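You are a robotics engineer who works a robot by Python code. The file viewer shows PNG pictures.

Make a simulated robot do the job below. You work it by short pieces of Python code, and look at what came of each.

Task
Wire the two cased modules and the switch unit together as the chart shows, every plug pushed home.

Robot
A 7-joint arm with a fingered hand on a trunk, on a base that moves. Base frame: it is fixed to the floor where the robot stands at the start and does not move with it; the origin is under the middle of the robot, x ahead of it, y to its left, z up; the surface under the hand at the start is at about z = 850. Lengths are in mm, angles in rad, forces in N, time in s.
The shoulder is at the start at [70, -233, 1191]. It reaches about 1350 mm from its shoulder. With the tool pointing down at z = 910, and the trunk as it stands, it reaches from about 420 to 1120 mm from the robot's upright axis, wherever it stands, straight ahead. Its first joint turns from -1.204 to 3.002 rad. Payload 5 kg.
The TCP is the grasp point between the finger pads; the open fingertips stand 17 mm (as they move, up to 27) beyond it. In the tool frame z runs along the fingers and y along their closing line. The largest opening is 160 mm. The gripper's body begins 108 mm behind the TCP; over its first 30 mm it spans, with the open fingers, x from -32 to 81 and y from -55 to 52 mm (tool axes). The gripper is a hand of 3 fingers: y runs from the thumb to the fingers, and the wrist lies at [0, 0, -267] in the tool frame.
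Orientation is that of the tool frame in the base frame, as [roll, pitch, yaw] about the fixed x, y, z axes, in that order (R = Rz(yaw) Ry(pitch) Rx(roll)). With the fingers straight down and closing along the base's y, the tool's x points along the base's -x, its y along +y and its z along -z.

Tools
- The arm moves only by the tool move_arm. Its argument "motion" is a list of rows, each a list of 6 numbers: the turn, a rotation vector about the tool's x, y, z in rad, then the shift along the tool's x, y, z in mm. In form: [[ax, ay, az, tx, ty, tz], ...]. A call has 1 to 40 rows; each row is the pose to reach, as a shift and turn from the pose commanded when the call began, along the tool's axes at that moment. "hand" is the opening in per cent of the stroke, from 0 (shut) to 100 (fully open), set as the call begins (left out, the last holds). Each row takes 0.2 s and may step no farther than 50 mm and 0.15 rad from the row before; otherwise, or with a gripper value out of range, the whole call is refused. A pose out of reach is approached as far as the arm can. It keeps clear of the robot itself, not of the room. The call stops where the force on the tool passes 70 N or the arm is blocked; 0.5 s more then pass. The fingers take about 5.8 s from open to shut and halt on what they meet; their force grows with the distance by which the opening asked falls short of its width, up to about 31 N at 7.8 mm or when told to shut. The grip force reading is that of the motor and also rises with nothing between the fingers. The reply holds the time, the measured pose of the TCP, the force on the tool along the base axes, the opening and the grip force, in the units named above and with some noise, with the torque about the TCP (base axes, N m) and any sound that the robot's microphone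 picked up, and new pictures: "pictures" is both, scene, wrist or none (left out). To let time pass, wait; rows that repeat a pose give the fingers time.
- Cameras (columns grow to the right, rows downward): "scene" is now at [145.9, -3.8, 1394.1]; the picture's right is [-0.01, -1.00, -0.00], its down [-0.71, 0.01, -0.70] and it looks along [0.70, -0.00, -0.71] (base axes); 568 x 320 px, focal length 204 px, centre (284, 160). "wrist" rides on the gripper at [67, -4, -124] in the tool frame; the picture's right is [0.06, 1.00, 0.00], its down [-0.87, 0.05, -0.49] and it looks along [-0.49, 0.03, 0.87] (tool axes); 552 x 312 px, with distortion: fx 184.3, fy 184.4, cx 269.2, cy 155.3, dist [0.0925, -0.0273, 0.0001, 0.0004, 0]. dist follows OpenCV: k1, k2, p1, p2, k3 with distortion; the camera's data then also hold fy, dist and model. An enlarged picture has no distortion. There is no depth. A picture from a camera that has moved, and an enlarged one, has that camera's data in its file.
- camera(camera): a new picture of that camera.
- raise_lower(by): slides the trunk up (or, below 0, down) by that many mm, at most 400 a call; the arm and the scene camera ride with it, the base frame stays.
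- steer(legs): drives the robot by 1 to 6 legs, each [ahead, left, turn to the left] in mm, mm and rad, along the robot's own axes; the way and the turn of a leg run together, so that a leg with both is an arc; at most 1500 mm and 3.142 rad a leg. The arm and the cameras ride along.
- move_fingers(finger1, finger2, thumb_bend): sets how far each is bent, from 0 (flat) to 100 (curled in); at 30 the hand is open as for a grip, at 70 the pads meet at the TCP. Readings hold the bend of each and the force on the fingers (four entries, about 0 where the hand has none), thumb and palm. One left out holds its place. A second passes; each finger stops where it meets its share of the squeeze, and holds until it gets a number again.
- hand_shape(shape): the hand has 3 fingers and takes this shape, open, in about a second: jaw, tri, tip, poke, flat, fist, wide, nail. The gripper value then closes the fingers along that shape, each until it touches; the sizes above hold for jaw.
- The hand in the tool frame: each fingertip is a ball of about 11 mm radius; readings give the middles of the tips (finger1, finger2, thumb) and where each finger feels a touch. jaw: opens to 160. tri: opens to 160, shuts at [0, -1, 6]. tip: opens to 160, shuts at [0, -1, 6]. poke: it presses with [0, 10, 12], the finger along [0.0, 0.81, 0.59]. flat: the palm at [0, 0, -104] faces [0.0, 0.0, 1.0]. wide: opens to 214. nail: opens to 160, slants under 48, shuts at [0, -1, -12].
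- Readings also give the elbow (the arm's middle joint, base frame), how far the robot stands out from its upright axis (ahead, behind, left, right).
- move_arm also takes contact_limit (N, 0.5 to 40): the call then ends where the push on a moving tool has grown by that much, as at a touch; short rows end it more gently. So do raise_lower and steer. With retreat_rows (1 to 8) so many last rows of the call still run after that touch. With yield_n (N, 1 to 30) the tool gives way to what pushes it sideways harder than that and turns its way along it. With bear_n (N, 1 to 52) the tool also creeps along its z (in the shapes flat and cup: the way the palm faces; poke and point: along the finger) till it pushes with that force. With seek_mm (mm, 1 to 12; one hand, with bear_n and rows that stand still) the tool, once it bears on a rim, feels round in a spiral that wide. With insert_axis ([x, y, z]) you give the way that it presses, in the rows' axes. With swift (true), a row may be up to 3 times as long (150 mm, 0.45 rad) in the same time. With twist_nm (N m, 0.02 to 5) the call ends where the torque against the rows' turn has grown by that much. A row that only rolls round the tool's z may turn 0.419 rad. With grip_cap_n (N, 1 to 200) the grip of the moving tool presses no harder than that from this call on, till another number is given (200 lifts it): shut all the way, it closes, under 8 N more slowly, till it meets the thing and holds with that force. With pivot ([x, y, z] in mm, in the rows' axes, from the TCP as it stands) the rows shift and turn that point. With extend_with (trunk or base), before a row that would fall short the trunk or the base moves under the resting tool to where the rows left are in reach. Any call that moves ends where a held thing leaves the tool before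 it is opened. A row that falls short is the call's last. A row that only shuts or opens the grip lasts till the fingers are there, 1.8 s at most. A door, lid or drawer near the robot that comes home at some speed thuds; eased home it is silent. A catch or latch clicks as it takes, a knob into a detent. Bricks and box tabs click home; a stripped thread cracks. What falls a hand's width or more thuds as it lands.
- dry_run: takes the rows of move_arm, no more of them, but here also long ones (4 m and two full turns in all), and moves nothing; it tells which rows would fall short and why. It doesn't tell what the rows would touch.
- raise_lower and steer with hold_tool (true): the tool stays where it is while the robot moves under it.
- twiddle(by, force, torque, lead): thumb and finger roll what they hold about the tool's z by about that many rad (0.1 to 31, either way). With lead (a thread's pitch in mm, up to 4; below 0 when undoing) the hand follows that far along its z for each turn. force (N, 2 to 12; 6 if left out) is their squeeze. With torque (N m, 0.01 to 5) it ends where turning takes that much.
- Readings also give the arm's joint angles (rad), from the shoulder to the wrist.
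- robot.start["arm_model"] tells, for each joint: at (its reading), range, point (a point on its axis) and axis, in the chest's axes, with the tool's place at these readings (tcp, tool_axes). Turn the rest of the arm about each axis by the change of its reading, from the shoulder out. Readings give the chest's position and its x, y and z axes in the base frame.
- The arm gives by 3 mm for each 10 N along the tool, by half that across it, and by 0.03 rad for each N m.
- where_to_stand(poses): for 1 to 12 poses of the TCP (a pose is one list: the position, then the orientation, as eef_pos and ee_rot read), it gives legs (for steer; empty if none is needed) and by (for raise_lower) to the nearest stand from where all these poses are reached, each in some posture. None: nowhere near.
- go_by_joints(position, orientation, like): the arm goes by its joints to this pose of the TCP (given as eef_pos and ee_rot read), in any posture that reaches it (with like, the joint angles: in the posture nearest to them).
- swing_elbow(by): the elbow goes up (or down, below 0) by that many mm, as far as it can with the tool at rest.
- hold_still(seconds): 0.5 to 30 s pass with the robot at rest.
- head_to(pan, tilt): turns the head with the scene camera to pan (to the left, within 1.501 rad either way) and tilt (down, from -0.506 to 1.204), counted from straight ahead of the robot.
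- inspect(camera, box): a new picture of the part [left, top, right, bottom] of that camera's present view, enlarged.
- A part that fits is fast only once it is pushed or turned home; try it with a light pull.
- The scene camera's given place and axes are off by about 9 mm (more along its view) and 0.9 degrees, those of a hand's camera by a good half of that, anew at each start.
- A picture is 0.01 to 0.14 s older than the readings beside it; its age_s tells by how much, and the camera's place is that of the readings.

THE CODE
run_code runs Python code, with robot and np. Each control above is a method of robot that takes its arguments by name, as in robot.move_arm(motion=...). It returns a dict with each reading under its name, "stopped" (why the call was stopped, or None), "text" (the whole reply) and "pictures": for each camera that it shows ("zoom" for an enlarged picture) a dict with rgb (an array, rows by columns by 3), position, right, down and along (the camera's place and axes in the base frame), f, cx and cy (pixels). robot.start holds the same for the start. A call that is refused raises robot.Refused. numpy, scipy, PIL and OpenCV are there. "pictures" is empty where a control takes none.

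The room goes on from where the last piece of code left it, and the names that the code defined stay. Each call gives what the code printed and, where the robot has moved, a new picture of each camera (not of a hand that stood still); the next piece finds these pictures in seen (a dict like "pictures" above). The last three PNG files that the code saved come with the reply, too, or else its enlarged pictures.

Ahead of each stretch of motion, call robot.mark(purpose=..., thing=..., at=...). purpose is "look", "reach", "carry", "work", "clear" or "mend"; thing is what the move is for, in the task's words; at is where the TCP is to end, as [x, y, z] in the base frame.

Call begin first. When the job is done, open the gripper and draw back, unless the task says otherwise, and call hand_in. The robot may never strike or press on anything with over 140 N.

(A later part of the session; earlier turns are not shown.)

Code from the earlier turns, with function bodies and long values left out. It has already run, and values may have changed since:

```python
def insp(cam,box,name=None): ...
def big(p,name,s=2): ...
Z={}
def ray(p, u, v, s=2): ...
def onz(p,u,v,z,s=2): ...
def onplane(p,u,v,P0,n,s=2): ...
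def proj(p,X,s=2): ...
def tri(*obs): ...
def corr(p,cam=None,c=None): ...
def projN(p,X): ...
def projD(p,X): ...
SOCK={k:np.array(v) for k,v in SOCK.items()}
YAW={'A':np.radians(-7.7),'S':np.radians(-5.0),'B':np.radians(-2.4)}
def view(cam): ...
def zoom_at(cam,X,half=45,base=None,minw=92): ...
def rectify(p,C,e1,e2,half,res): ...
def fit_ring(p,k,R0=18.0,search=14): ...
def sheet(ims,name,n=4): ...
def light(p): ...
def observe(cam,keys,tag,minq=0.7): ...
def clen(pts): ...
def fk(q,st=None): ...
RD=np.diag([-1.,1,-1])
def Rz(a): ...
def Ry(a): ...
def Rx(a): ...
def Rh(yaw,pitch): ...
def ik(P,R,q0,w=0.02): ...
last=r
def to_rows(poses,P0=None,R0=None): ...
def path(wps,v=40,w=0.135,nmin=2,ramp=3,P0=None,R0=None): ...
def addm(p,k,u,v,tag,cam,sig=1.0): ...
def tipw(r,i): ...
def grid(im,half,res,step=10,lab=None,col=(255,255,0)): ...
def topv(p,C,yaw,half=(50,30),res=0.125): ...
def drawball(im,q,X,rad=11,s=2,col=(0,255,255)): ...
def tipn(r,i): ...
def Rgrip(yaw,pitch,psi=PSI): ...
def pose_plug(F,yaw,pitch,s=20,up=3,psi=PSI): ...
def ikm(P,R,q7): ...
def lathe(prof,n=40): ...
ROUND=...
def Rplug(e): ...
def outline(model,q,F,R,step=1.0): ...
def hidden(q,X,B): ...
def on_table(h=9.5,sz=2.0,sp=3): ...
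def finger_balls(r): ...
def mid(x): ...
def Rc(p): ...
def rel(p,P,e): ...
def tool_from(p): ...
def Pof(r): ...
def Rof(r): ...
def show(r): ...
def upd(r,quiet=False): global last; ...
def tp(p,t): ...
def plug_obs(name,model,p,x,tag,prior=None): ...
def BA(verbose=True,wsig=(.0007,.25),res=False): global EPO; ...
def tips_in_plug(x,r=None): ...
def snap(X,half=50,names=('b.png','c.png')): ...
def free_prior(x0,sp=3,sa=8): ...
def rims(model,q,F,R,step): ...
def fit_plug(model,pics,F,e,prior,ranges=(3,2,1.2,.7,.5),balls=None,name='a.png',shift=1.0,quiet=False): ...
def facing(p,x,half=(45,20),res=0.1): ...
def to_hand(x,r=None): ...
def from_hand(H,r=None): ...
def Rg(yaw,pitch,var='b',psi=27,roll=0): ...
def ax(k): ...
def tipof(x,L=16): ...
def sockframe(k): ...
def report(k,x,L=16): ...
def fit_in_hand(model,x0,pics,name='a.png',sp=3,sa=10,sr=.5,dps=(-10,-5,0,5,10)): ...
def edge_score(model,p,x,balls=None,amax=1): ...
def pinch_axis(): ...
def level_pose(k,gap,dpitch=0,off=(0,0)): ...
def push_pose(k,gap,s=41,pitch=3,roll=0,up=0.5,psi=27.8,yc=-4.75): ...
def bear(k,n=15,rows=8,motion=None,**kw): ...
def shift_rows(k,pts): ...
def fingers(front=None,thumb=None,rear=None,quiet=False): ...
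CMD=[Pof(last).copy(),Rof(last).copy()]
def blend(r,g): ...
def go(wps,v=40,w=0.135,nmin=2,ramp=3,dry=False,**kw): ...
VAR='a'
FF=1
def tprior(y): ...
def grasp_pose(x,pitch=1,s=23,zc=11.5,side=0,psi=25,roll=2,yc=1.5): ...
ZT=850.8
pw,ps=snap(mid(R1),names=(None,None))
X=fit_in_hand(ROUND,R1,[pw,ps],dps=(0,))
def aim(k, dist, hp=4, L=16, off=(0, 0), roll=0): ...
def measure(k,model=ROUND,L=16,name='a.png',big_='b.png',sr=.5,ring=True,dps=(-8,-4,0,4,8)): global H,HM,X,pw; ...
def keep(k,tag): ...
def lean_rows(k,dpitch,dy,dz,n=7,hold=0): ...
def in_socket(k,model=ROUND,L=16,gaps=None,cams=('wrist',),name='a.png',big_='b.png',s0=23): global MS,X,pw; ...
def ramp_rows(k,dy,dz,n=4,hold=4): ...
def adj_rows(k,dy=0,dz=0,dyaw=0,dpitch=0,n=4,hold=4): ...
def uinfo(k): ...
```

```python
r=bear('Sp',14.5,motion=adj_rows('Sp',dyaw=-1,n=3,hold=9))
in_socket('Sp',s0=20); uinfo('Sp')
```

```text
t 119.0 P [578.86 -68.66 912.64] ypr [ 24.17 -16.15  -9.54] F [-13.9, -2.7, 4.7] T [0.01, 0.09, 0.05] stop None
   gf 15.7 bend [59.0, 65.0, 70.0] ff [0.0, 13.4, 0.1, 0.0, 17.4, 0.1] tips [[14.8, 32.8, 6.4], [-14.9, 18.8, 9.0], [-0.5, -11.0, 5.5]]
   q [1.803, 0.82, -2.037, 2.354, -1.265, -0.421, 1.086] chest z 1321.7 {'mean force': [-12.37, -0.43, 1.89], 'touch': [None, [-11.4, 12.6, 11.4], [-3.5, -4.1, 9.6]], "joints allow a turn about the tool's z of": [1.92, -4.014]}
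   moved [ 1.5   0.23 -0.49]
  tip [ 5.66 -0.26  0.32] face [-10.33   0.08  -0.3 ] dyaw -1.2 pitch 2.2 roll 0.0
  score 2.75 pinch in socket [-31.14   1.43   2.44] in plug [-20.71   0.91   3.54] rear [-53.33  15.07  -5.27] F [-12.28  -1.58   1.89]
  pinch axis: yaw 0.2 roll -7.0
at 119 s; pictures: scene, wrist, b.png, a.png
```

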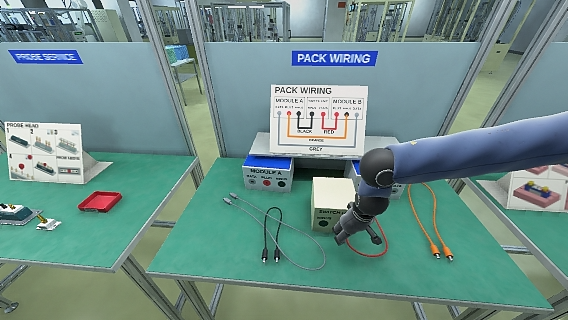

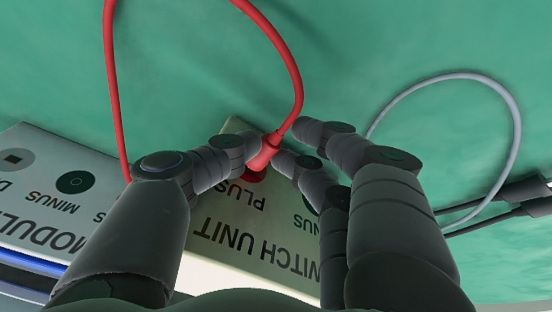

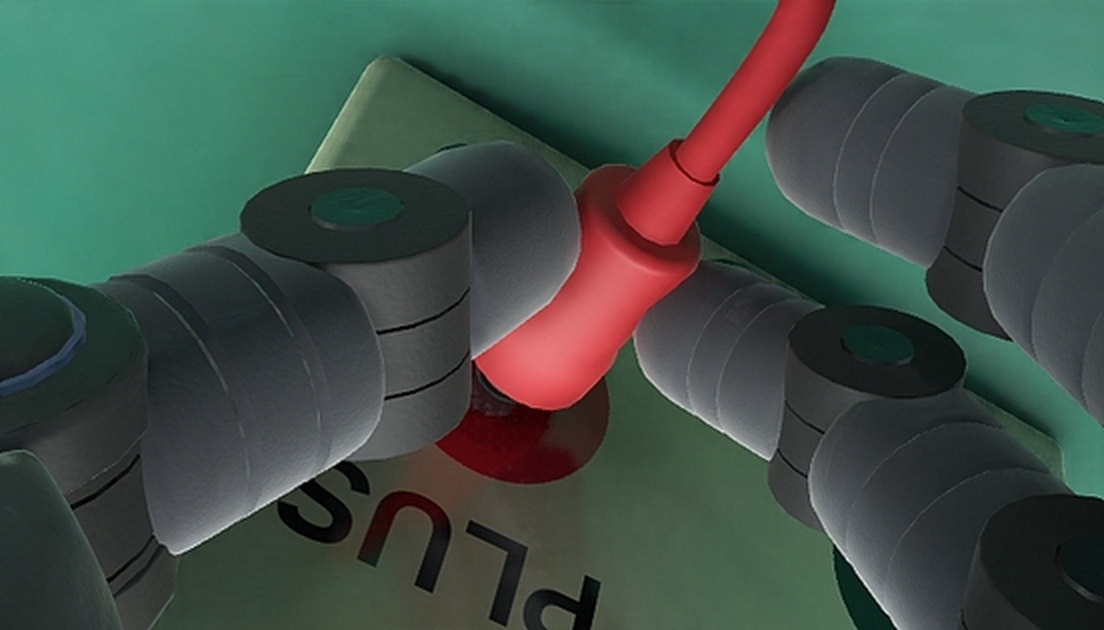

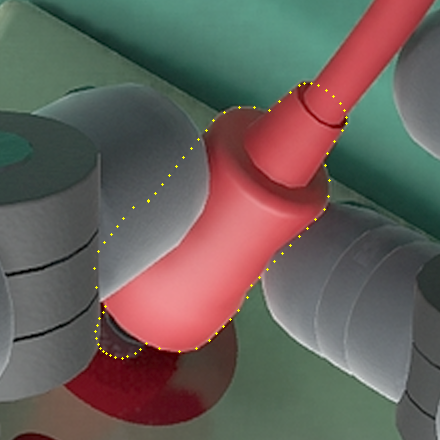

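```python
def press(k,n=14,xmax=-15,iters=8,g=0.5,rows=4,F0=None):
    S=sockframe(k); r=last; R=Rof(last); F=S.T@np.array(r['force']) if F0 is None else np.array(F0,float); snapped=False
    for i in range(iters):
        d=np.clip(g*F[1:],-1.8,1.8); v=R.T@S@np.r_[0,d]
        mo=[[0,0,0]+[float(x) for x in v*t] for t in [.6]+[1]*(rows-1)]
        r=robot.move_arm(motion=mo,bear_n=n,insert_axis=[float(x) for x in R.T@ax(k)])
        F=S.T@(0.6*np.array(r.get('mean force',r['force']))+0.4*np.array(r['force']))
        T=np.array(r['fingertips']); m=S.T@(Pof(r)+Rof(r)@((T[FF]+T[2])/2)-SOCK[k])
        print(i,r['time_s'],'d',d,'F',F,'pinch',m,'gf',r['grasp_force'],r.get('heard'),r['stopped'])
        if snapped or r['stopped'] or m[0]>xmax: break
        if r.get('heard'): snapped=True
    upd(r); CMD[:]=[Pof(r).copy(),Rof(r).copy()]; return snapped or bool(r.get('heard'))
ok=press('Sp',14.5,F0=[-13,-2.5,3.5],iters=6)
in_socket('Sp',s0=20); uinfo('Sp')
```

```text
0 120.1 d [-1.25  1.75] F [-14.81  -1.48   1.97] pinch [-31.11   0.31   5.39] gf 14.0 None None
1 121.1 d [-0.74  0.99] F [-11.94   0.09   1.23] pinch [-27.79   0.42   5.31] gf 13.8 None None
2 122.4 d [0.05 0.61] F [-12.73  -0.26   0.92] pinch [-28.02  -0.4    5.81] gf 13.1 None None
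3 123.4 d [-0.13  0.46] F [-13.42  -0.13   0.48] pinch [-26.16  -0.93   5.91] gf 13.0 None None
4 124.4 d [-0.06  0.24] F [-13.78  -0.41   0.93] pinch [-26.16  -0.93   5.91] gf 13.2 None None
5 125.4 d [-0.2   0.46] F [-13.48   0.14   1.06] pinch [-25.77   0.2    6.2 ] gf 12.3 None None
t 125.4 P [585.36 -72.25 917.54] ypr [ 24.25 -16.19  -9.62] F [-13.1, 1.6, 1.2] T [0.03, 0.1, 0.12] stop None
   gf 12.3 bend [59.0, 65.0, 70.0] ff [0.1, 13.1, 0.0, 0.1, 12.4, 0.0] tips [[14.8, 32.8, 6.4], [-14.9, 18.8, 9.0], [0.2, -9.6, 5.9]]
   q [1.806, 0.829, -2.03, 2.347, -1.265, -0.41, 1.068] chest z 1321.6 {'mean force': [-13.62, 1.25, 0.97], 'touch': [None, [-10.9, 13.1, 10.9], [-2.8, -2.5, 9.9]], "joints allow a turn about the tool's z of": [1.92, -4.014]}
  tip [11.62 -0.51 -0.6 ] face [-4.37 -0.91 -0.25] dyaw 1.4 pitch -1.2 roll -0.0
  score 2.54 pinch in socket [-24.87  -1.09   6.95] in plug [-20.65   0.34   6.75] rear [-51.48  15.46  -3.63] F [-13.68  -0.02   0.97]
  pinch axis: yaw -1.7 roll -5.8
at 125 s; pictures: scene, wrist, b.png, a.png
```

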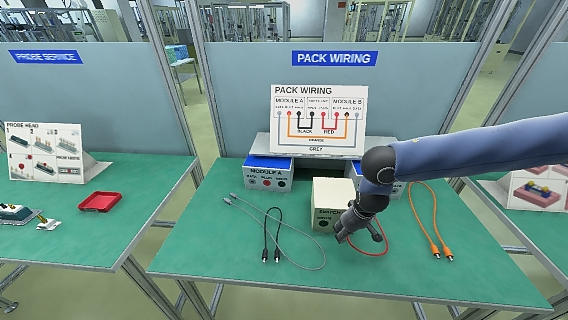

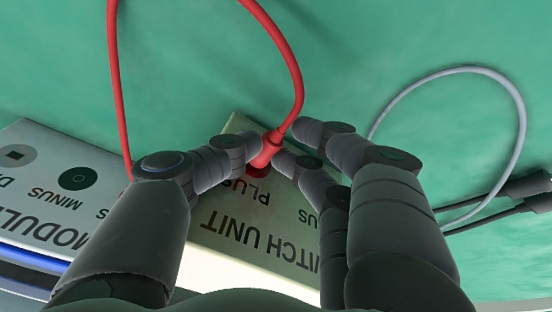

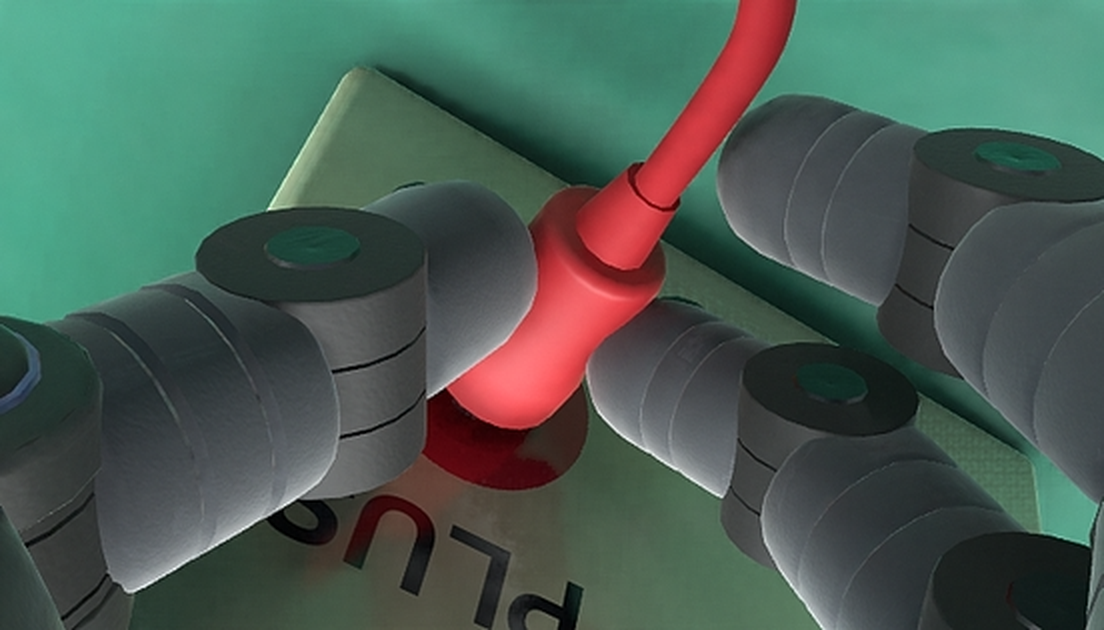

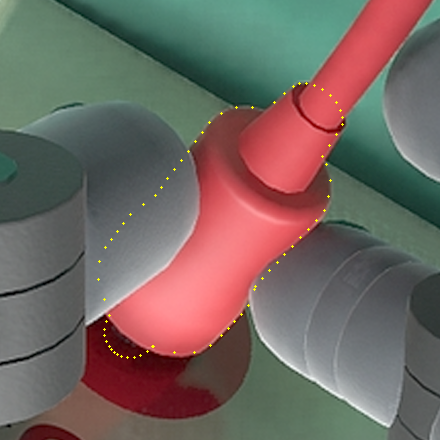

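```python
ok=press('Sp',19,F0=[-13,0,-1],iters=2,g=0.3,rows=5,xmax=-17)
in_socket('Sp',s0=20); uinfo('Sp')
```

```text
0 126.6 d [ 0.  -0.3] F [-14.04  -0.2    3.76] pinch [-22.64  -0.91   7.14] gf 12.4 None None
1 127.9 d [-0.06  1.13] F [-11.96   0.83   7.08] pinch [-17.07   0.78  10.98] gf 10.9 None None
t 127.9 P [593.83 -71.4  920.27] ypr [ 24.35 -16.33  -9.62] F [-12.5, 1.7, 7.8] T [0.12, 0.02, 0.11] stop None
   gf 10.9 bend [59.0, 67.0, 70.0] ff [0.1, 11.9, 0.0, 0.1, 10.6, 0.1] tips [[14.8, 32.8, 6.4], [-14.9, 16.4, 8.0], [-0.1, -7.3, 4.8]]
   q [1.808, 0.831, -2.021, 2.33, -1.262, -0.401, 1.049] chest z 1321.2 {'mean force': [-11.39, 2.09, 6.6], 'touch': [None, [-11.0, 10.9, 13.3], [-1.4, -0.7, 11.0]], "joints allow a turn about the tool's z of": [1.92, -4.014]}
  tip [26.82 -4.54 -2.05] face [11.08 -1.9  -0.9 ] dyaw -9.5 pitch -4.1 roll 0.0
  score 0.88 pinch in socket [-16.71   0.6   10.74] in plug [-28.58  -2.13   9.61] rear [-60.88   6.77  -3.54] F [-11.53   1.02   6.6 ]
  pinch axis: yaw -5.7 roll -5.4
at 128 s; pictures: scene, wrist, b.png, a.png
```

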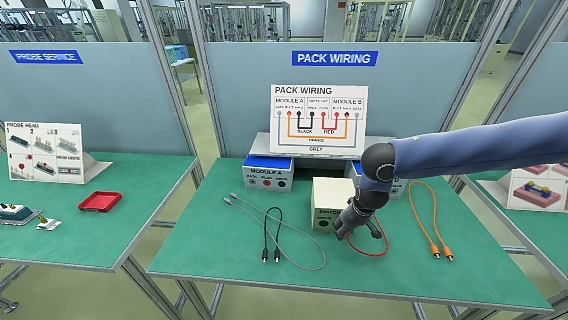

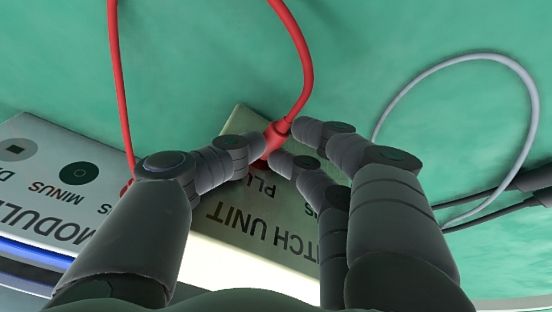

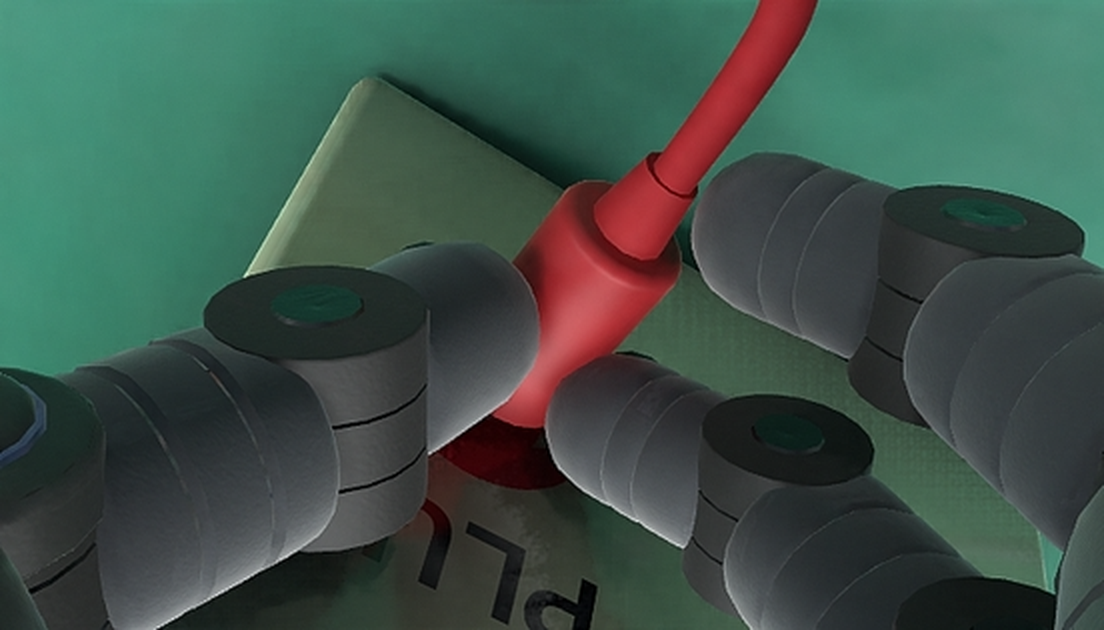

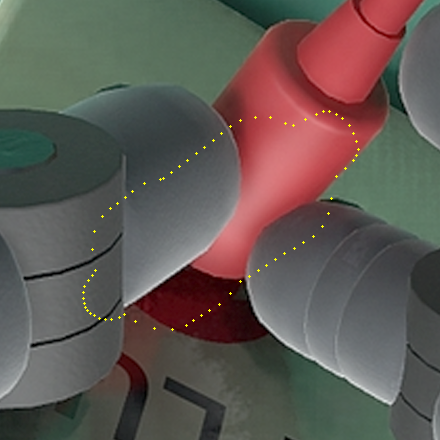

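```python
def push_pose(k,gap,s=41,pitch=3,roll=0,up=0.0,psi=28,yc=0):
    S=sockframe(k)@Rx(roll); R=S@Ry(-pitch)@Rz(psi if VAR=='a' else 180-psi)@RD
    return SOCK[k]+S@np.array([-(gap+s),0,up])-R@np.array([-7.5 if VAR=='a' else 7.5,yc,5.3]),R
def unload(k,c=0.45):
    F=np.array(last.get('mean force',last['force'])); v=Rof(last).T@(ax(k)*(F@ax(k))*c)
    r=upd(robot.move_arm(motion=[[0,0,0]+[float(x) for x in v*t] for t in (.5,1)]),True); CMD[:]=[Pof(r).copy(),Rof(r).copy()]; print('unloaded',r['force'])
unload('Sp')
r=upd(robot.move_arm(motion=[[0]*6],hand=24)); CMD[:]=[Pof(r).copy(),Rof(r).copy()]
P,R=push_pose('Sp',4,pitch=5)
r=go([(P,R)],v=8,w=0.08,ramp=2)
in_socket('Sp',gaps=[1,3,5,7])
```

```text
unloaded [-1.5, 3.5, 7.2]
t 130.6 P [589.64 -70.8  919.65] ypr [ 23.72 -16.44  -9.58] F [-9.3, 3.7, 0.6] T [0.0, -0.04, -0.25] stop None
   gf 0.1 bend [60.0, 60.0, 61.0] ff [0.1, 0.0, 0.0, 0.0, 9.8, 0.0] tips [[15.3, 30.2, 7.0], [-15.4, 30.2, 6.5], [-0.8, -30.0, 4.8]]
   q [1.805, 0.827, -2.025, 2.34, -1.269, -0.412, 1.075] chest z 1321.4 {'mean force': [-4.65, 2.96, 1.76], 'touch': [None, None, [-6.7, -39.1, 10.9]], "joints allow a turn about the tool's z of": [1.92, -4.014]}
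t 132.2 P [567.39 -67.28 908.86] ypr [23.01 -4.51 -2.42] F [-0.7, 0.5, 0.5] T [0.01, 0.03, -0.02] stop None
   gf 0.0 bend [60.0, 60.0, 61.0] ff [0.0, 0.0, 0.0, 0.1, 0.0, 0.0] tips [[15.1, 29.9, 6.3], [-15.4, 30.2, 6.5], [-0.1, -31.9, 5.4]]
   q [1.794, 0.827, -1.993, 2.255, -1.272, -0.136, 0.986] chest z 1321.4 {"joints allow a turn about the tool's z of": [1.92, -4.014]}
   miss cam [ 2.18 -1.95 -0.7 ] eef [ 0.89 -2.08 -1.86] rot [-0.02 -0.11  0.24]
  tip [10.4  -0.81  0.32] face [-5.58 -1.35  0.96] dyaw 1.9 pitch -2.3 roll 0.0
  score 2.70 pinch in socket [-41.97  -2.34  -1.28] in plug [-36.29   0.24  -3.7 ] rear [-70.06  17.68  -8.51] F [-0.74  0.43  0.5 ]
at 132 s; pictures: scene, wrist, b.png, a.png
```

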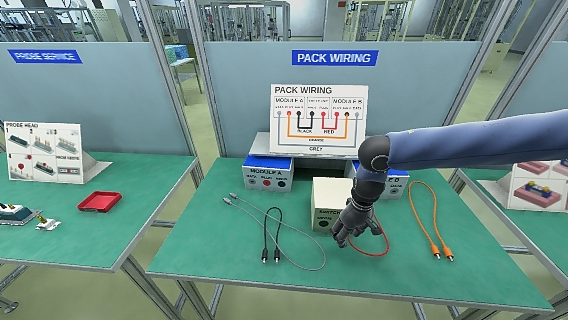

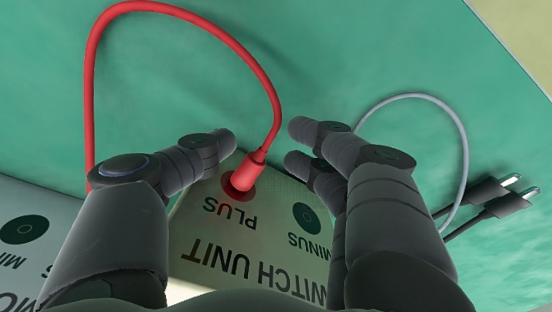

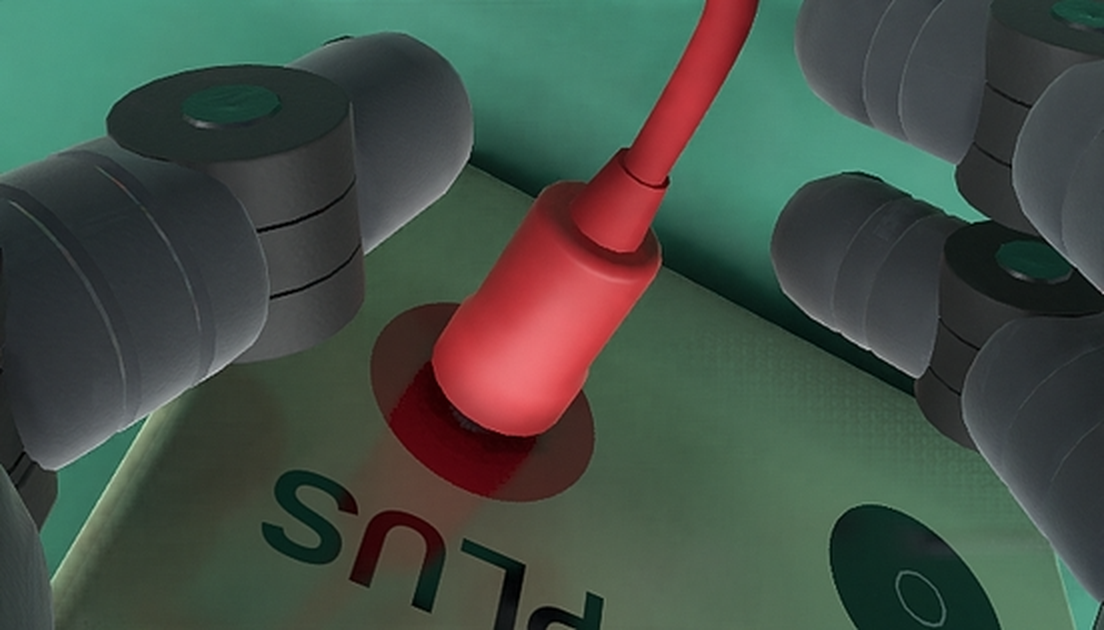

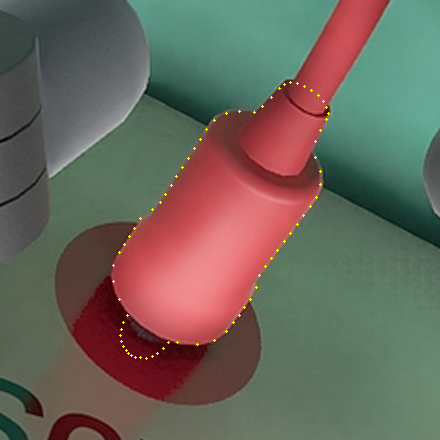

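```python
S=sockframe('Sp')
robot.mark(purpose='work',thing='red plug home in switch unit PLUS',at=[float(v) for v in Pof(last)+ax('Sp')*5])
r=go([(CMD[0]+S@[-4,0.3,1.8],CMD[1])],v=3,ramp=1)
fingers(front=68.7,thumb=69,rear=58)
in_socket('Sp',gaps=[3,5],name=None,big_=None)
ok=press('Sp',21,F0=[0,0,0],iters=5,g=0.4,rows=5,xmax=-33)
in_socket('Sp',gaps=[0,2,4])
```

```text
t 133.0 P [563.69 -66.15 911.28] ypr [23.05 -4.45 -2.45] F [0.3, -0.4, 0.0] T [0.01, 0.03, 0.01] stop None
   gf 0.0 bend [60.0, 60.0, 61.0] ff [0.0, 0.0, 0.0, 0.0, 0.0, 0.1] tips [[15.1, 29.9, 6.3], [-15.4, 30.2, 6.5], [-0.1, -31.9, 5.4]]
   q [1.796, 0.827, -1.991, 2.264, -1.276, -0.136, 0.995] chest z 1321.4 {"joints allow a turn about the tool's z of": [1.92, -4.014]}
   miss cam [ 2.02 -0.99  0.22] eef [ 3.03  0.36 -0.77] rot [-0.07 -0.04  0.21]
t 134.0 P [563.62 -66.35 911.14] ypr [23.03 -4.42 -2.43] F [0.2, 0.3, 0.0] T [0.0, -0.02, 0.02] stop None
   gf 0.7 bend [57.0, 68.0, 70.0] ff [0.1, 0.0, 0.0, 0.1, 0.2, 0.0] tips [[14.6, 36.2, 6.8], [-14.5, 15.5, 6.0], [-0.5, -14.5, 5.0]]
   q [1.796, 0.829, -1.991, 2.264, -1.276, -0.134, 0.995] chest z 1321.4 {'mean force': [-0.06, -0.07, -0.08]}
  tip [11.89 -0.63  0.18] face [-4.11 -0.86 -0.01] dyaw 0.8 pitch 0.7 roll -0.0
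  score 2.59 pinch in socket [-46.72  -0.7    1.36] in plug [-42.58   0.77   1.87] rear [-78.44  22.27  -2.22] F [-0.05 -0.08 -0.08]
0 135.5 d [0. 0.] F [-4.19 -0.29  0.2 ] pinch [-32.63  -2.7   -1.01] gf 3.9 None None
t 135.5 P [577.31 -68.41 909.86] ypr [23.04 -4.36 -2.44] F [-2.6, 0.5, 0.4] T [-0.01, 0.03, 0.03] stop None
   gf 3.9 bend [57.0, 67.0, 69.0] ff [0.0, 4.7, 0.0, 0.0, 3.8, 0.1] tips [[14.6, 36.2, 6.8], [-15.2, 15.1, 6.9], [0.1, -19.4, 8.4]]
   q [1.792, 0.826, -1.986, 2.231, -1.276, -0.124, 0.967] chest z 1321.4 {'mean force': [-5.27, -0.17, 0.07], 'touch': [None, [-12.1, 8.0, 5.7], [-5.5, -10.2, 8.4]], "joints allow a turn about the tool's z of": [1.92, -4.014]}
  tip [11.31 -1.5  -0.03] face [-4.68 -2.04 -0.08] dyaw 1.9 pitch 0.2 roll -0.0
  score 2.47 pinch in socket [-31.41  -3.79  -1.95] in plug [-26.78  -0.87  -1.79] rear [-63.59  23.65  -4.15] F [-5.23 -0.66  0.07]
at 136 s; pictures: scene, wrist, b.png, a.png
```

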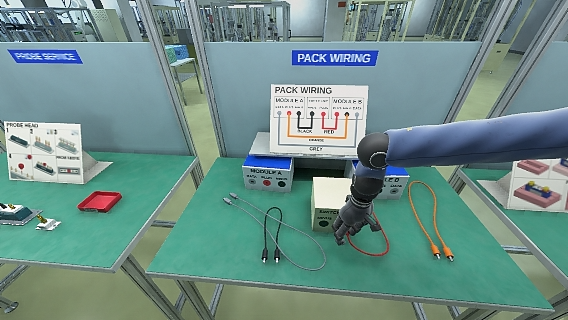

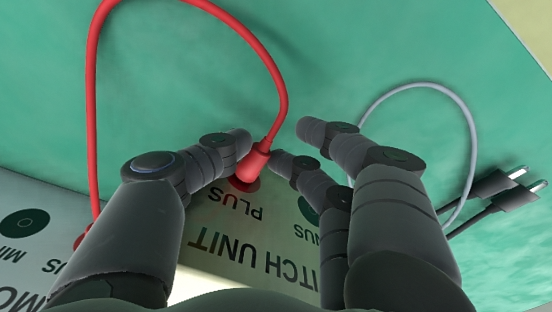

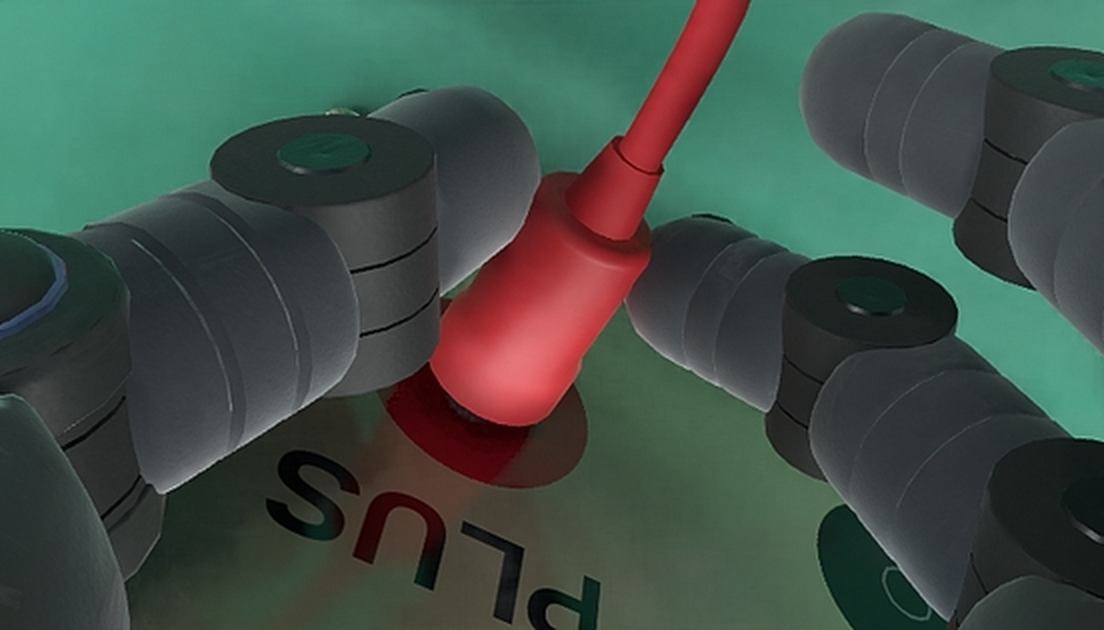

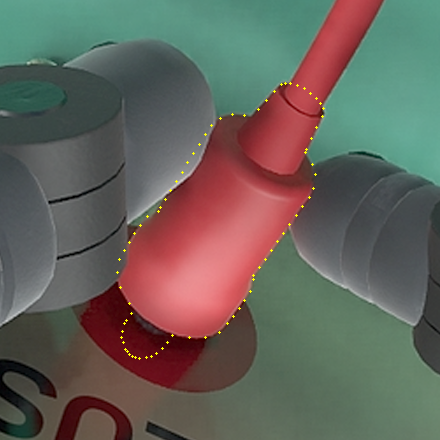

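```python
robot.mark(purpose='mend',thing='red plug home in switch unit PLUS',at=[float(v) for v in push_pose('Sp',0,s=39,pitch=5)[0]])
P,R=push_pose('Sp',4.3,s=43,pitch=5,yc=-1)
r=go([(P,R)],v=6,ramp=1,hand=14)
fingers(front=70.3,thumb=70,rear=58)
in_socket('Sp',gaps=[3,5],name='a.png',big_=None)
```

```text
t 136.8 P [564.74 -64.52 910.58] ypr [23.05 -4.52 -2.47] F [0.2, 0.4, 0.6] T [0.03, -0.01, -0.01] stop None
   gf 0.1 bend [61.0, 64.0, 64.0] ff [0.1, 0.0, 0.1, 0.0, 0.0, 0.0] tips [[14.7, 29.3, 7.2], [-15.1, 22.5, 6.7], [0.2, -23.9, 4.9]]
   q [1.789, 0.826, -1.983, 2.264, -1.281, -0.136, 0.997] chest z 1321.4 {"joints allow a turn about the tool's z of": [1.92, -4.014]}
   miss cam [ 2.2  -0.33  1.06] eef [ 0.57 -0.71 -0.12] rot [-0.07 -0.14  0.28]
t 138.1 P [564.92 -64.78 910.55] ypr [23.03 -4.5  -2.48] F [-0.1, -1.0, -1.4] T [0.02, 0.01, 0.0] stop None
   gf 2.7 bend [57.0, 70.0, 69.0] ff [0.1, 2.5, 0.1, 0.0, 2.9, 0.1] tips [[15.6, 37.3, 6.9], [-15.3, 10.4, 7.4], [0.5, -12.0, 3.3]]
   q [1.789, 0.826, -1.983, 2.262, -1.281, -0.136, 0.998] chest z 1321.4 {'mean force': [0.75, -1.6, 0.41], 'touch': [None, [-12.3, 3.1, 6.6], [-5.8, -4.5, 6.2]]}
  tip [12.68 -0.39 -0.54] face [-3.3  -0.15  0.1 ] dyaw -0.9 pitch -2.3 roll 0.0
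  score 2.94 pinch in socket [-45.05  -0.21   0.99] in plug [-41.74  -0.68  -0.79] rear [-79.85  21.41  -7.31] F [ 0.9  -1.52  0.41]
at 138 s; pictures: scene, wrist, a.png
```

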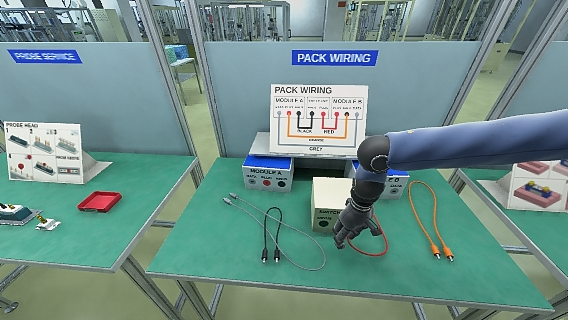

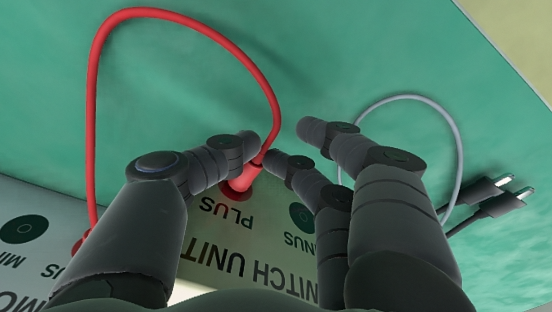

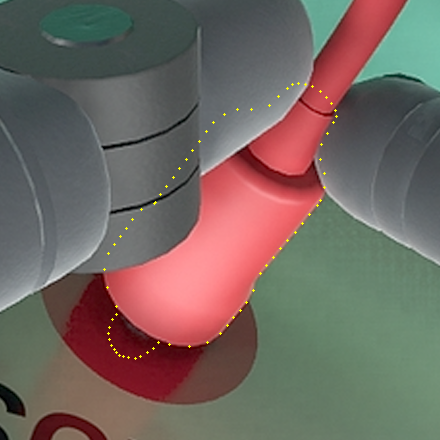

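```python
robot.mark(purpose='work',thing='red plug home in switch unit PLUS',at=[float(v) for v in Pof(last)+ax('Sp')*7])
def press(k,n=20,xmax=-33,iters=6,g=0.4,rows=5,F0=None,n0=None):
    S=sockframe(k); r=last; R=Rof(last); F=S.T@np.array(r.get('mean force',r['force'])) if F0 is None else np.array(F0,float); snapped=False
    for i in range(iters):
        d=np.clip(g*F[1:],-1.5,1.5); v=R.T@S@np.r_[0,d]
        nr=3 if (snapped or (i==0 and n0)) else rows
        mo=[[0,0,0]+[float(x) for x in v*t] for t in [.6]+[1]*(nr-1)]
        r=robot.move_arm(motion=mo,bear_n=(n0 if (i==0 and n0) else n),insert_axis=[float(x) for x in R.T@ax(k)])
        F=S.T@(0.6*np.array(r.get('mean force',r['force']))+0.4*np.array(r['force']))
        T=np.array(r['fingertips']); m=S.T@(Pof(r)+Rof(r)@((T[FF]+T[2])/2)-SOCK[k])
        print(i,r['time_s'],'d',d,'F',F,'pinch',m,'D %.1f'%np.linalg.norm(T[FF]-T[2]),'gf',r['grasp_force'],r.get('heard'),r['stopped'])
        if snapped or r['stopped'] or m[0]>xmax: break
        if r.get('heard'): snapped=True
    upd(r,True); CMD[:]=[Pof(r).copy(),Rof(r).copy()]; return snapped or bool(r.get('heard'))
ok=press('Sp',20,n0=9)
in_socket('Sp',gaps=[0,2,4])
```

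```text
0 139.0 d [-0.61  0.16] F [-6.57 -1.72 -0.2 ] pinch [-44.91   0.79   0.81] D 27.4 gf 3.8 None None
1 140.3 d [-0.69 -0.08] F [-13.97  -0.76   2.35] pinch [-40.55  -1.64  -2.53] D 30.0 gf 6.5 snap None
2 141.4 d [-0.3   0.94] F [-8.55 -6.32  0.7 ] pinch [-36.37  -2.18  -0.63] D 30.4 gf 6.2 None None
  tip [18.84 -1.46 -0.35] face [ 2.84 -1.42 -0.44] dyaw -0.2 pitch 0.3 roll -0.0
  score 2.49 pinch in socket [-36.31  -2.12   0.74] in plug [-39.14  -0.8    1.38] rear [-76.7   20.79  -2.85] F [-8.55 -6.32  0.7 ]
at 141 s; pictures: scene, wrist, b.png, a.png
```

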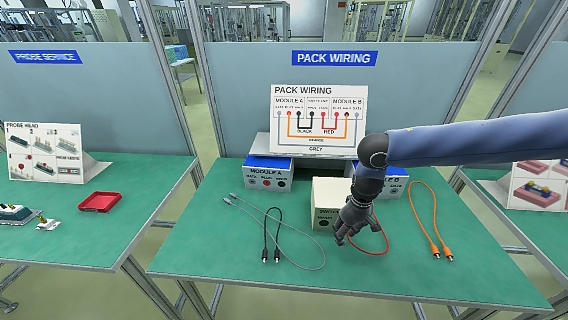

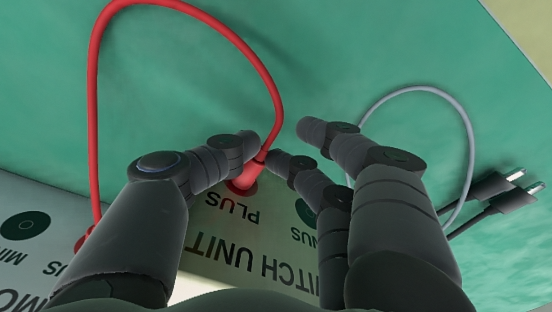

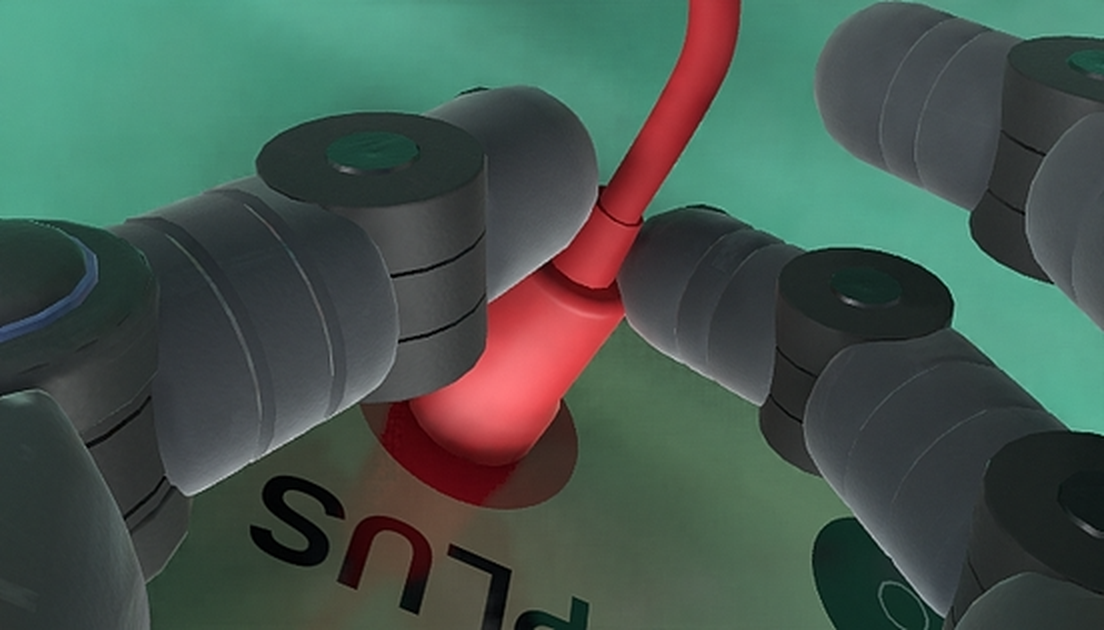

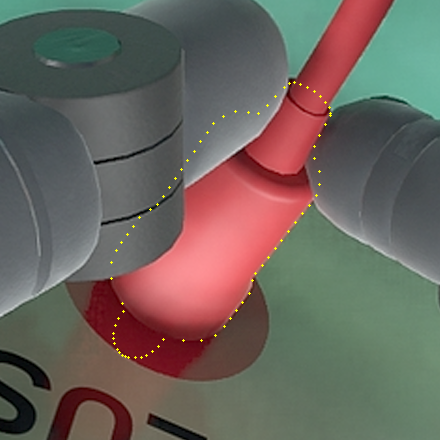

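```python
def leave(k,up=55,back=25,hand=20):
    robot.mark(purpose='clear',thing='plug pushed home',at=[float(v) for v in Pof(last)-ax(k)*back+[0,0,up]])
    F=np.array(last.get('mean force',last['force'])); CMD[0]=Pof(last)-ax(k)*(F@ax(k))*0.45; CMD[1]=Rof(last).copy(); P0=Pof(last)
    return go([(P0-ax(k)*4,CMD[1]),(P0-ax(k)*10+[0,0,14],CMD[1]),(P0-ax(k)*back+[0,0,up],CMD[1])],v=16,ramp=3,hand=hand)
r=leave('Sp')
V=observe('scene',['Sm','Am','Ad'],'s12',minq=2); V=observe('wrist',['Sm','Sp','Bm'],'w12',minq=2)
big(zoom_at('wrist',SOCK['Sp']-ax('Sp')*15,35),'b.png')
```

```text
t 143.1 P [549.1  -65.05 965.2 ] ypr [22.95 -4.54 -2.43] F [-0.3, -0.3, -0.1] T [0.0, -0.02, 0.02] stop None
   gf 0.0 bend [62.0, 62.0, 62.0] ff [0.0, 0.0, 0.1, 0.1, 0.1, 0.1] tips [[15.2, 25.4, 5.6], [-15.0, 26.4, 5.6], [0.1, -27.7, 5.3]]
   q [1.92, 0.831, -2.005, 2.327, -1.288, -0.04, 1.051] chest z 1322.1 {"joints allow a turn about the tool's z of": [1.92, -4.014]}
   miss cam [ 0.02  1.09 -0.56] eef [-0.37  1.34 -0.36] rot [ 0.19 -0.36 -0.14]
s12 scene Sm q 1.00 R 18.10 [-0.12 -1.27  2.31]
s12 scene Am q 0.75 R 18.16 [-0.   -0.02  0.06]
s12 scene Ad q 0.97 R 18.07 [0.01 0.09 0.05]
w12 wrist Sm q 1.00 R 18.16 [-0.33 -3.57  1.56]
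w12 wrist Sp q 0.58 R 16.94 [-0.2  -2.1   4.06]
w12 wrist Bm q 1.00 R 18.27 [-0.07 -1.47 -0.89]
at 143 s; pictures: scene, wrist, b.png
```

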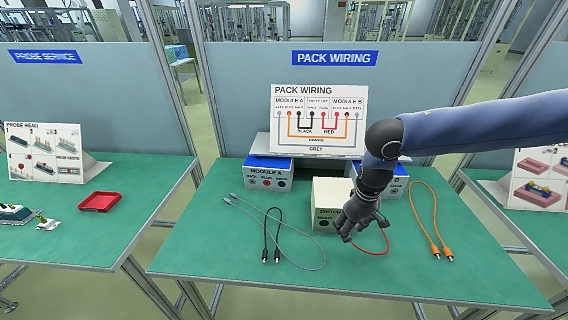

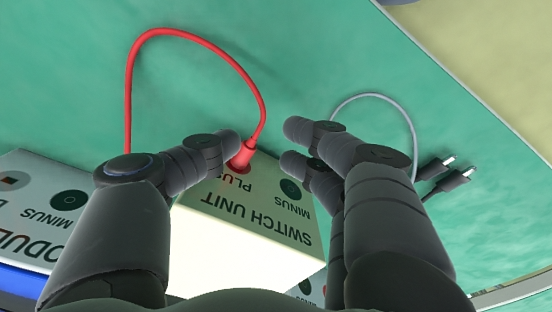

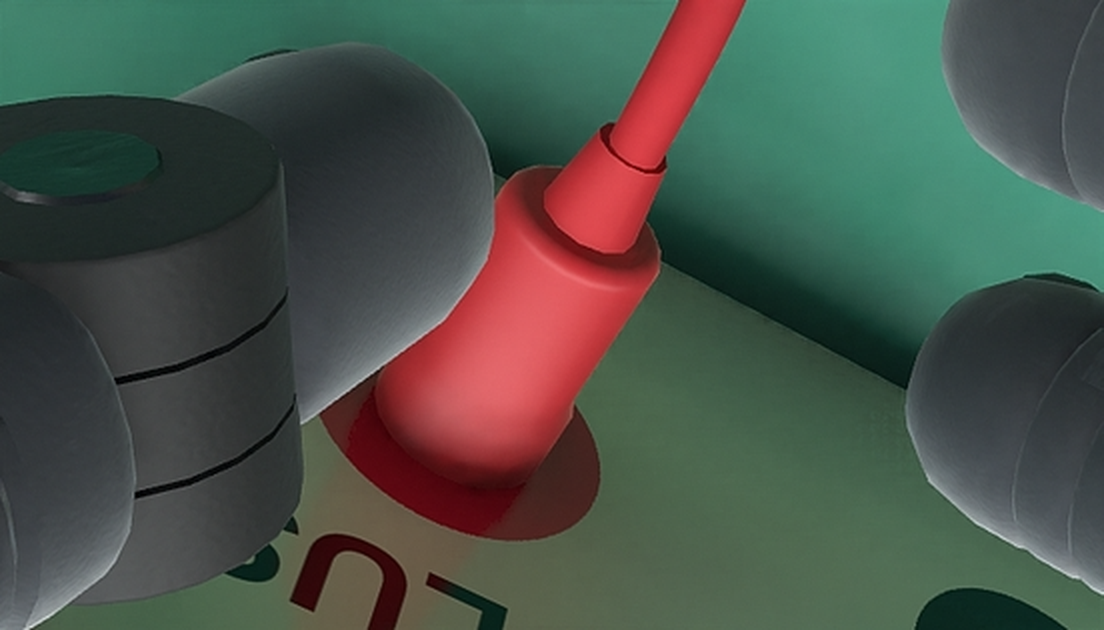

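```python
def relocate(k):
    p=zoom_at('scene',SOCK[k],40); uv,q,R_,Xr,vis=fit_ring(p,k); Xn=onz(corr(p),*uv,SOCK[k][2],1); print(k,'q %.2f'%q,'moved',Xn-SOCK[k]); return Xn,q
SOCK0={k:v.copy() for k,v in SOCK.items()}; YAW0=dict(YAW)
Xn,q=relocate('Sm'); SOCK['Sm']=Xn; SOCK['Sp']=SOCK['Sp']+[3,-1.2,0]
pg=zoom_at('scene',[790,400,860],40); big(pg,'a.png')
Cg=corr(Z['g'])
for nm,pts in {'G2':[(475,226),(560,174),(690,250),(604,306)],'G1':[(233,372),(322,317),(450,397),(362,454)]}.items():
    Q=np.array([onz(Cg,u,v,ZT+20) for u,v in pts]); print(nm,Q,np.linalg.norm(Q-np.roll(Q,1,0),axis=1))
print(onz(Cg,645,388,ZT),onz(Cg,403,541,ZT))
```

```text
Sm q 1.00 moved [ 1.62 -1.79  0.  ]
G2 [[815.46 405.1  870.8 ]
 [827.41 396.7  870.8 ]
 [809.4  371.8  870.8 ]
 [796.92 380.17 870.8 ]] [31.07 14.61 30.73 15.03]
G1 [[783.18 428.29 870.8 ]
 [795.13 420.02 870.8 ]
 [777.22 395.42 870.8 ]
 [765.21 403.53 870.8 ]] [30.6  14.54 30.42 14.49]
[802.19 382.84 850.8 ] [769.21 406.67 850.8 ]
at 143 s; pictures: a.png
```

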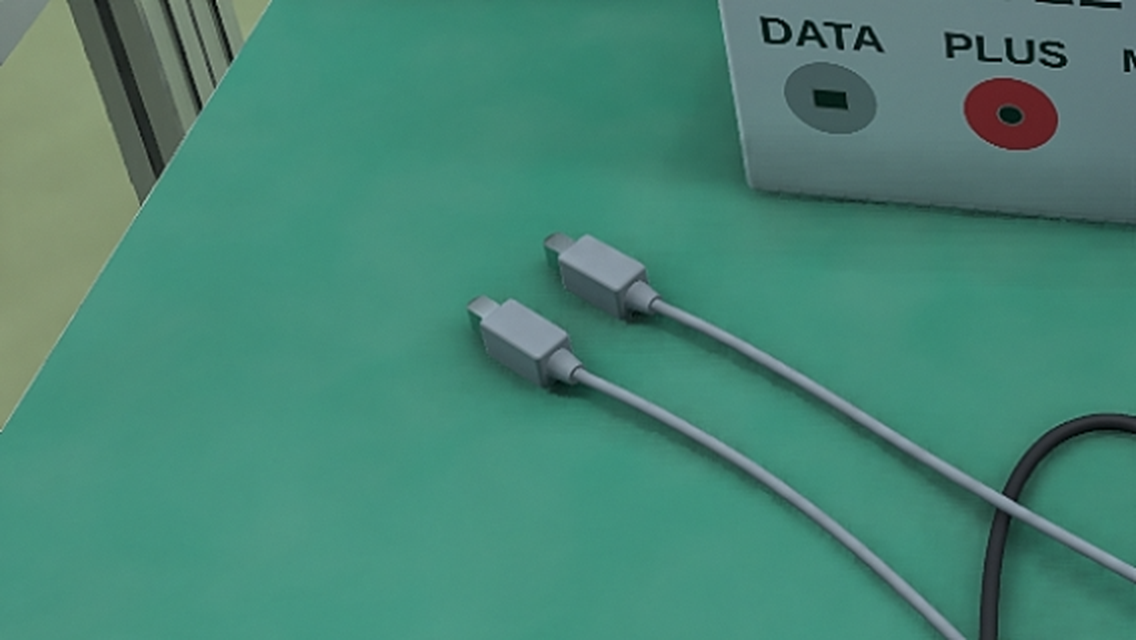

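```python
VAR='b'; FF=0
G2=np.array([821.5,401,ZT+10,54,0,0]); G1=np.array([789,424,ZT+10,54,0,0])
P,R=grasp_pose(G2,pitch=3,psi=27,zc=14)
robot.mark(purpose='reach',thing='grey lead, first plug',at=[float(v) for v in P])
W=[([560,40,1020],Rh(70,0)),([690,270,1000],Rh(150,0)),(P+[-8,-8,55],R)]
if go(W+[(P,R)],dry=True):
    r=go(W,v=35,w=0.14)
    fingers(front=63.5,rear=59,thumb=65.5)
    pw=zoom_at('wrist',(mid(G2)+mid(G1))/2,45); big(pw,'a.png')
    ps=zoom_at('scene',(mid(G2)+mid(G1))/2,45); big(ps,'b.png')
    sheet([topv(pw,G2[:3]+[0,0,10],54,(50,25),0.1)],'c.png')
```

```text
28 every row is in reach
t 148.8 P [794.11 374.26 927.02] ypr [-153.22    3.58    0.53] F [0.7, -0.2, -0.1] T [-0.02, 0.03, -0.02] stop None
   gf 0.0 bend [62.0, 62.0, 62.0] ff [0.0, 0.0, 0.0, 0.1, 0.0, 0.0] tips [[15.2, 25.4, 5.6], [-15.0, 26.4, 5.6], [0.1, -27.7, 5.3]]
   q [1.913, -0.117, -2.213, 1.37, -0.93, 0.394, -2.079] chest z 1321.5 {"joints allow a turn about the tool's z of": [5.236, -1.047]}
   miss cam [1.79 2.05 2.41] eef [ 0.48 -0.01  3.69] rot [-0.09 -0.05 -0.3 ]
t 149.6 P [793.99 374.18 926.96] ypr [-153.32    3.64    0.54] F [0.2, 0.6, 0.7] T [0.01, -0.04, -0.03] stop None
   gf 0.0 bend [63.0, 59.0, 65.0] ff [0.0, 0.0, 0.0, 0.1, 0.0, 0.1] tips [[14.6, 24.5, 5.7], [-15.3, 31.6, 6.2], [0.5, -22.5, 4.8]]
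   q [1.913, -0.117, -2.213, 1.372, -0.93, 0.393, -2.077] chest z 1321.5 {'mean force': [0.16, -0.19, -0.02]}
at 150 s; pictures: scene, wrist, a.png, b.png, c.png
```

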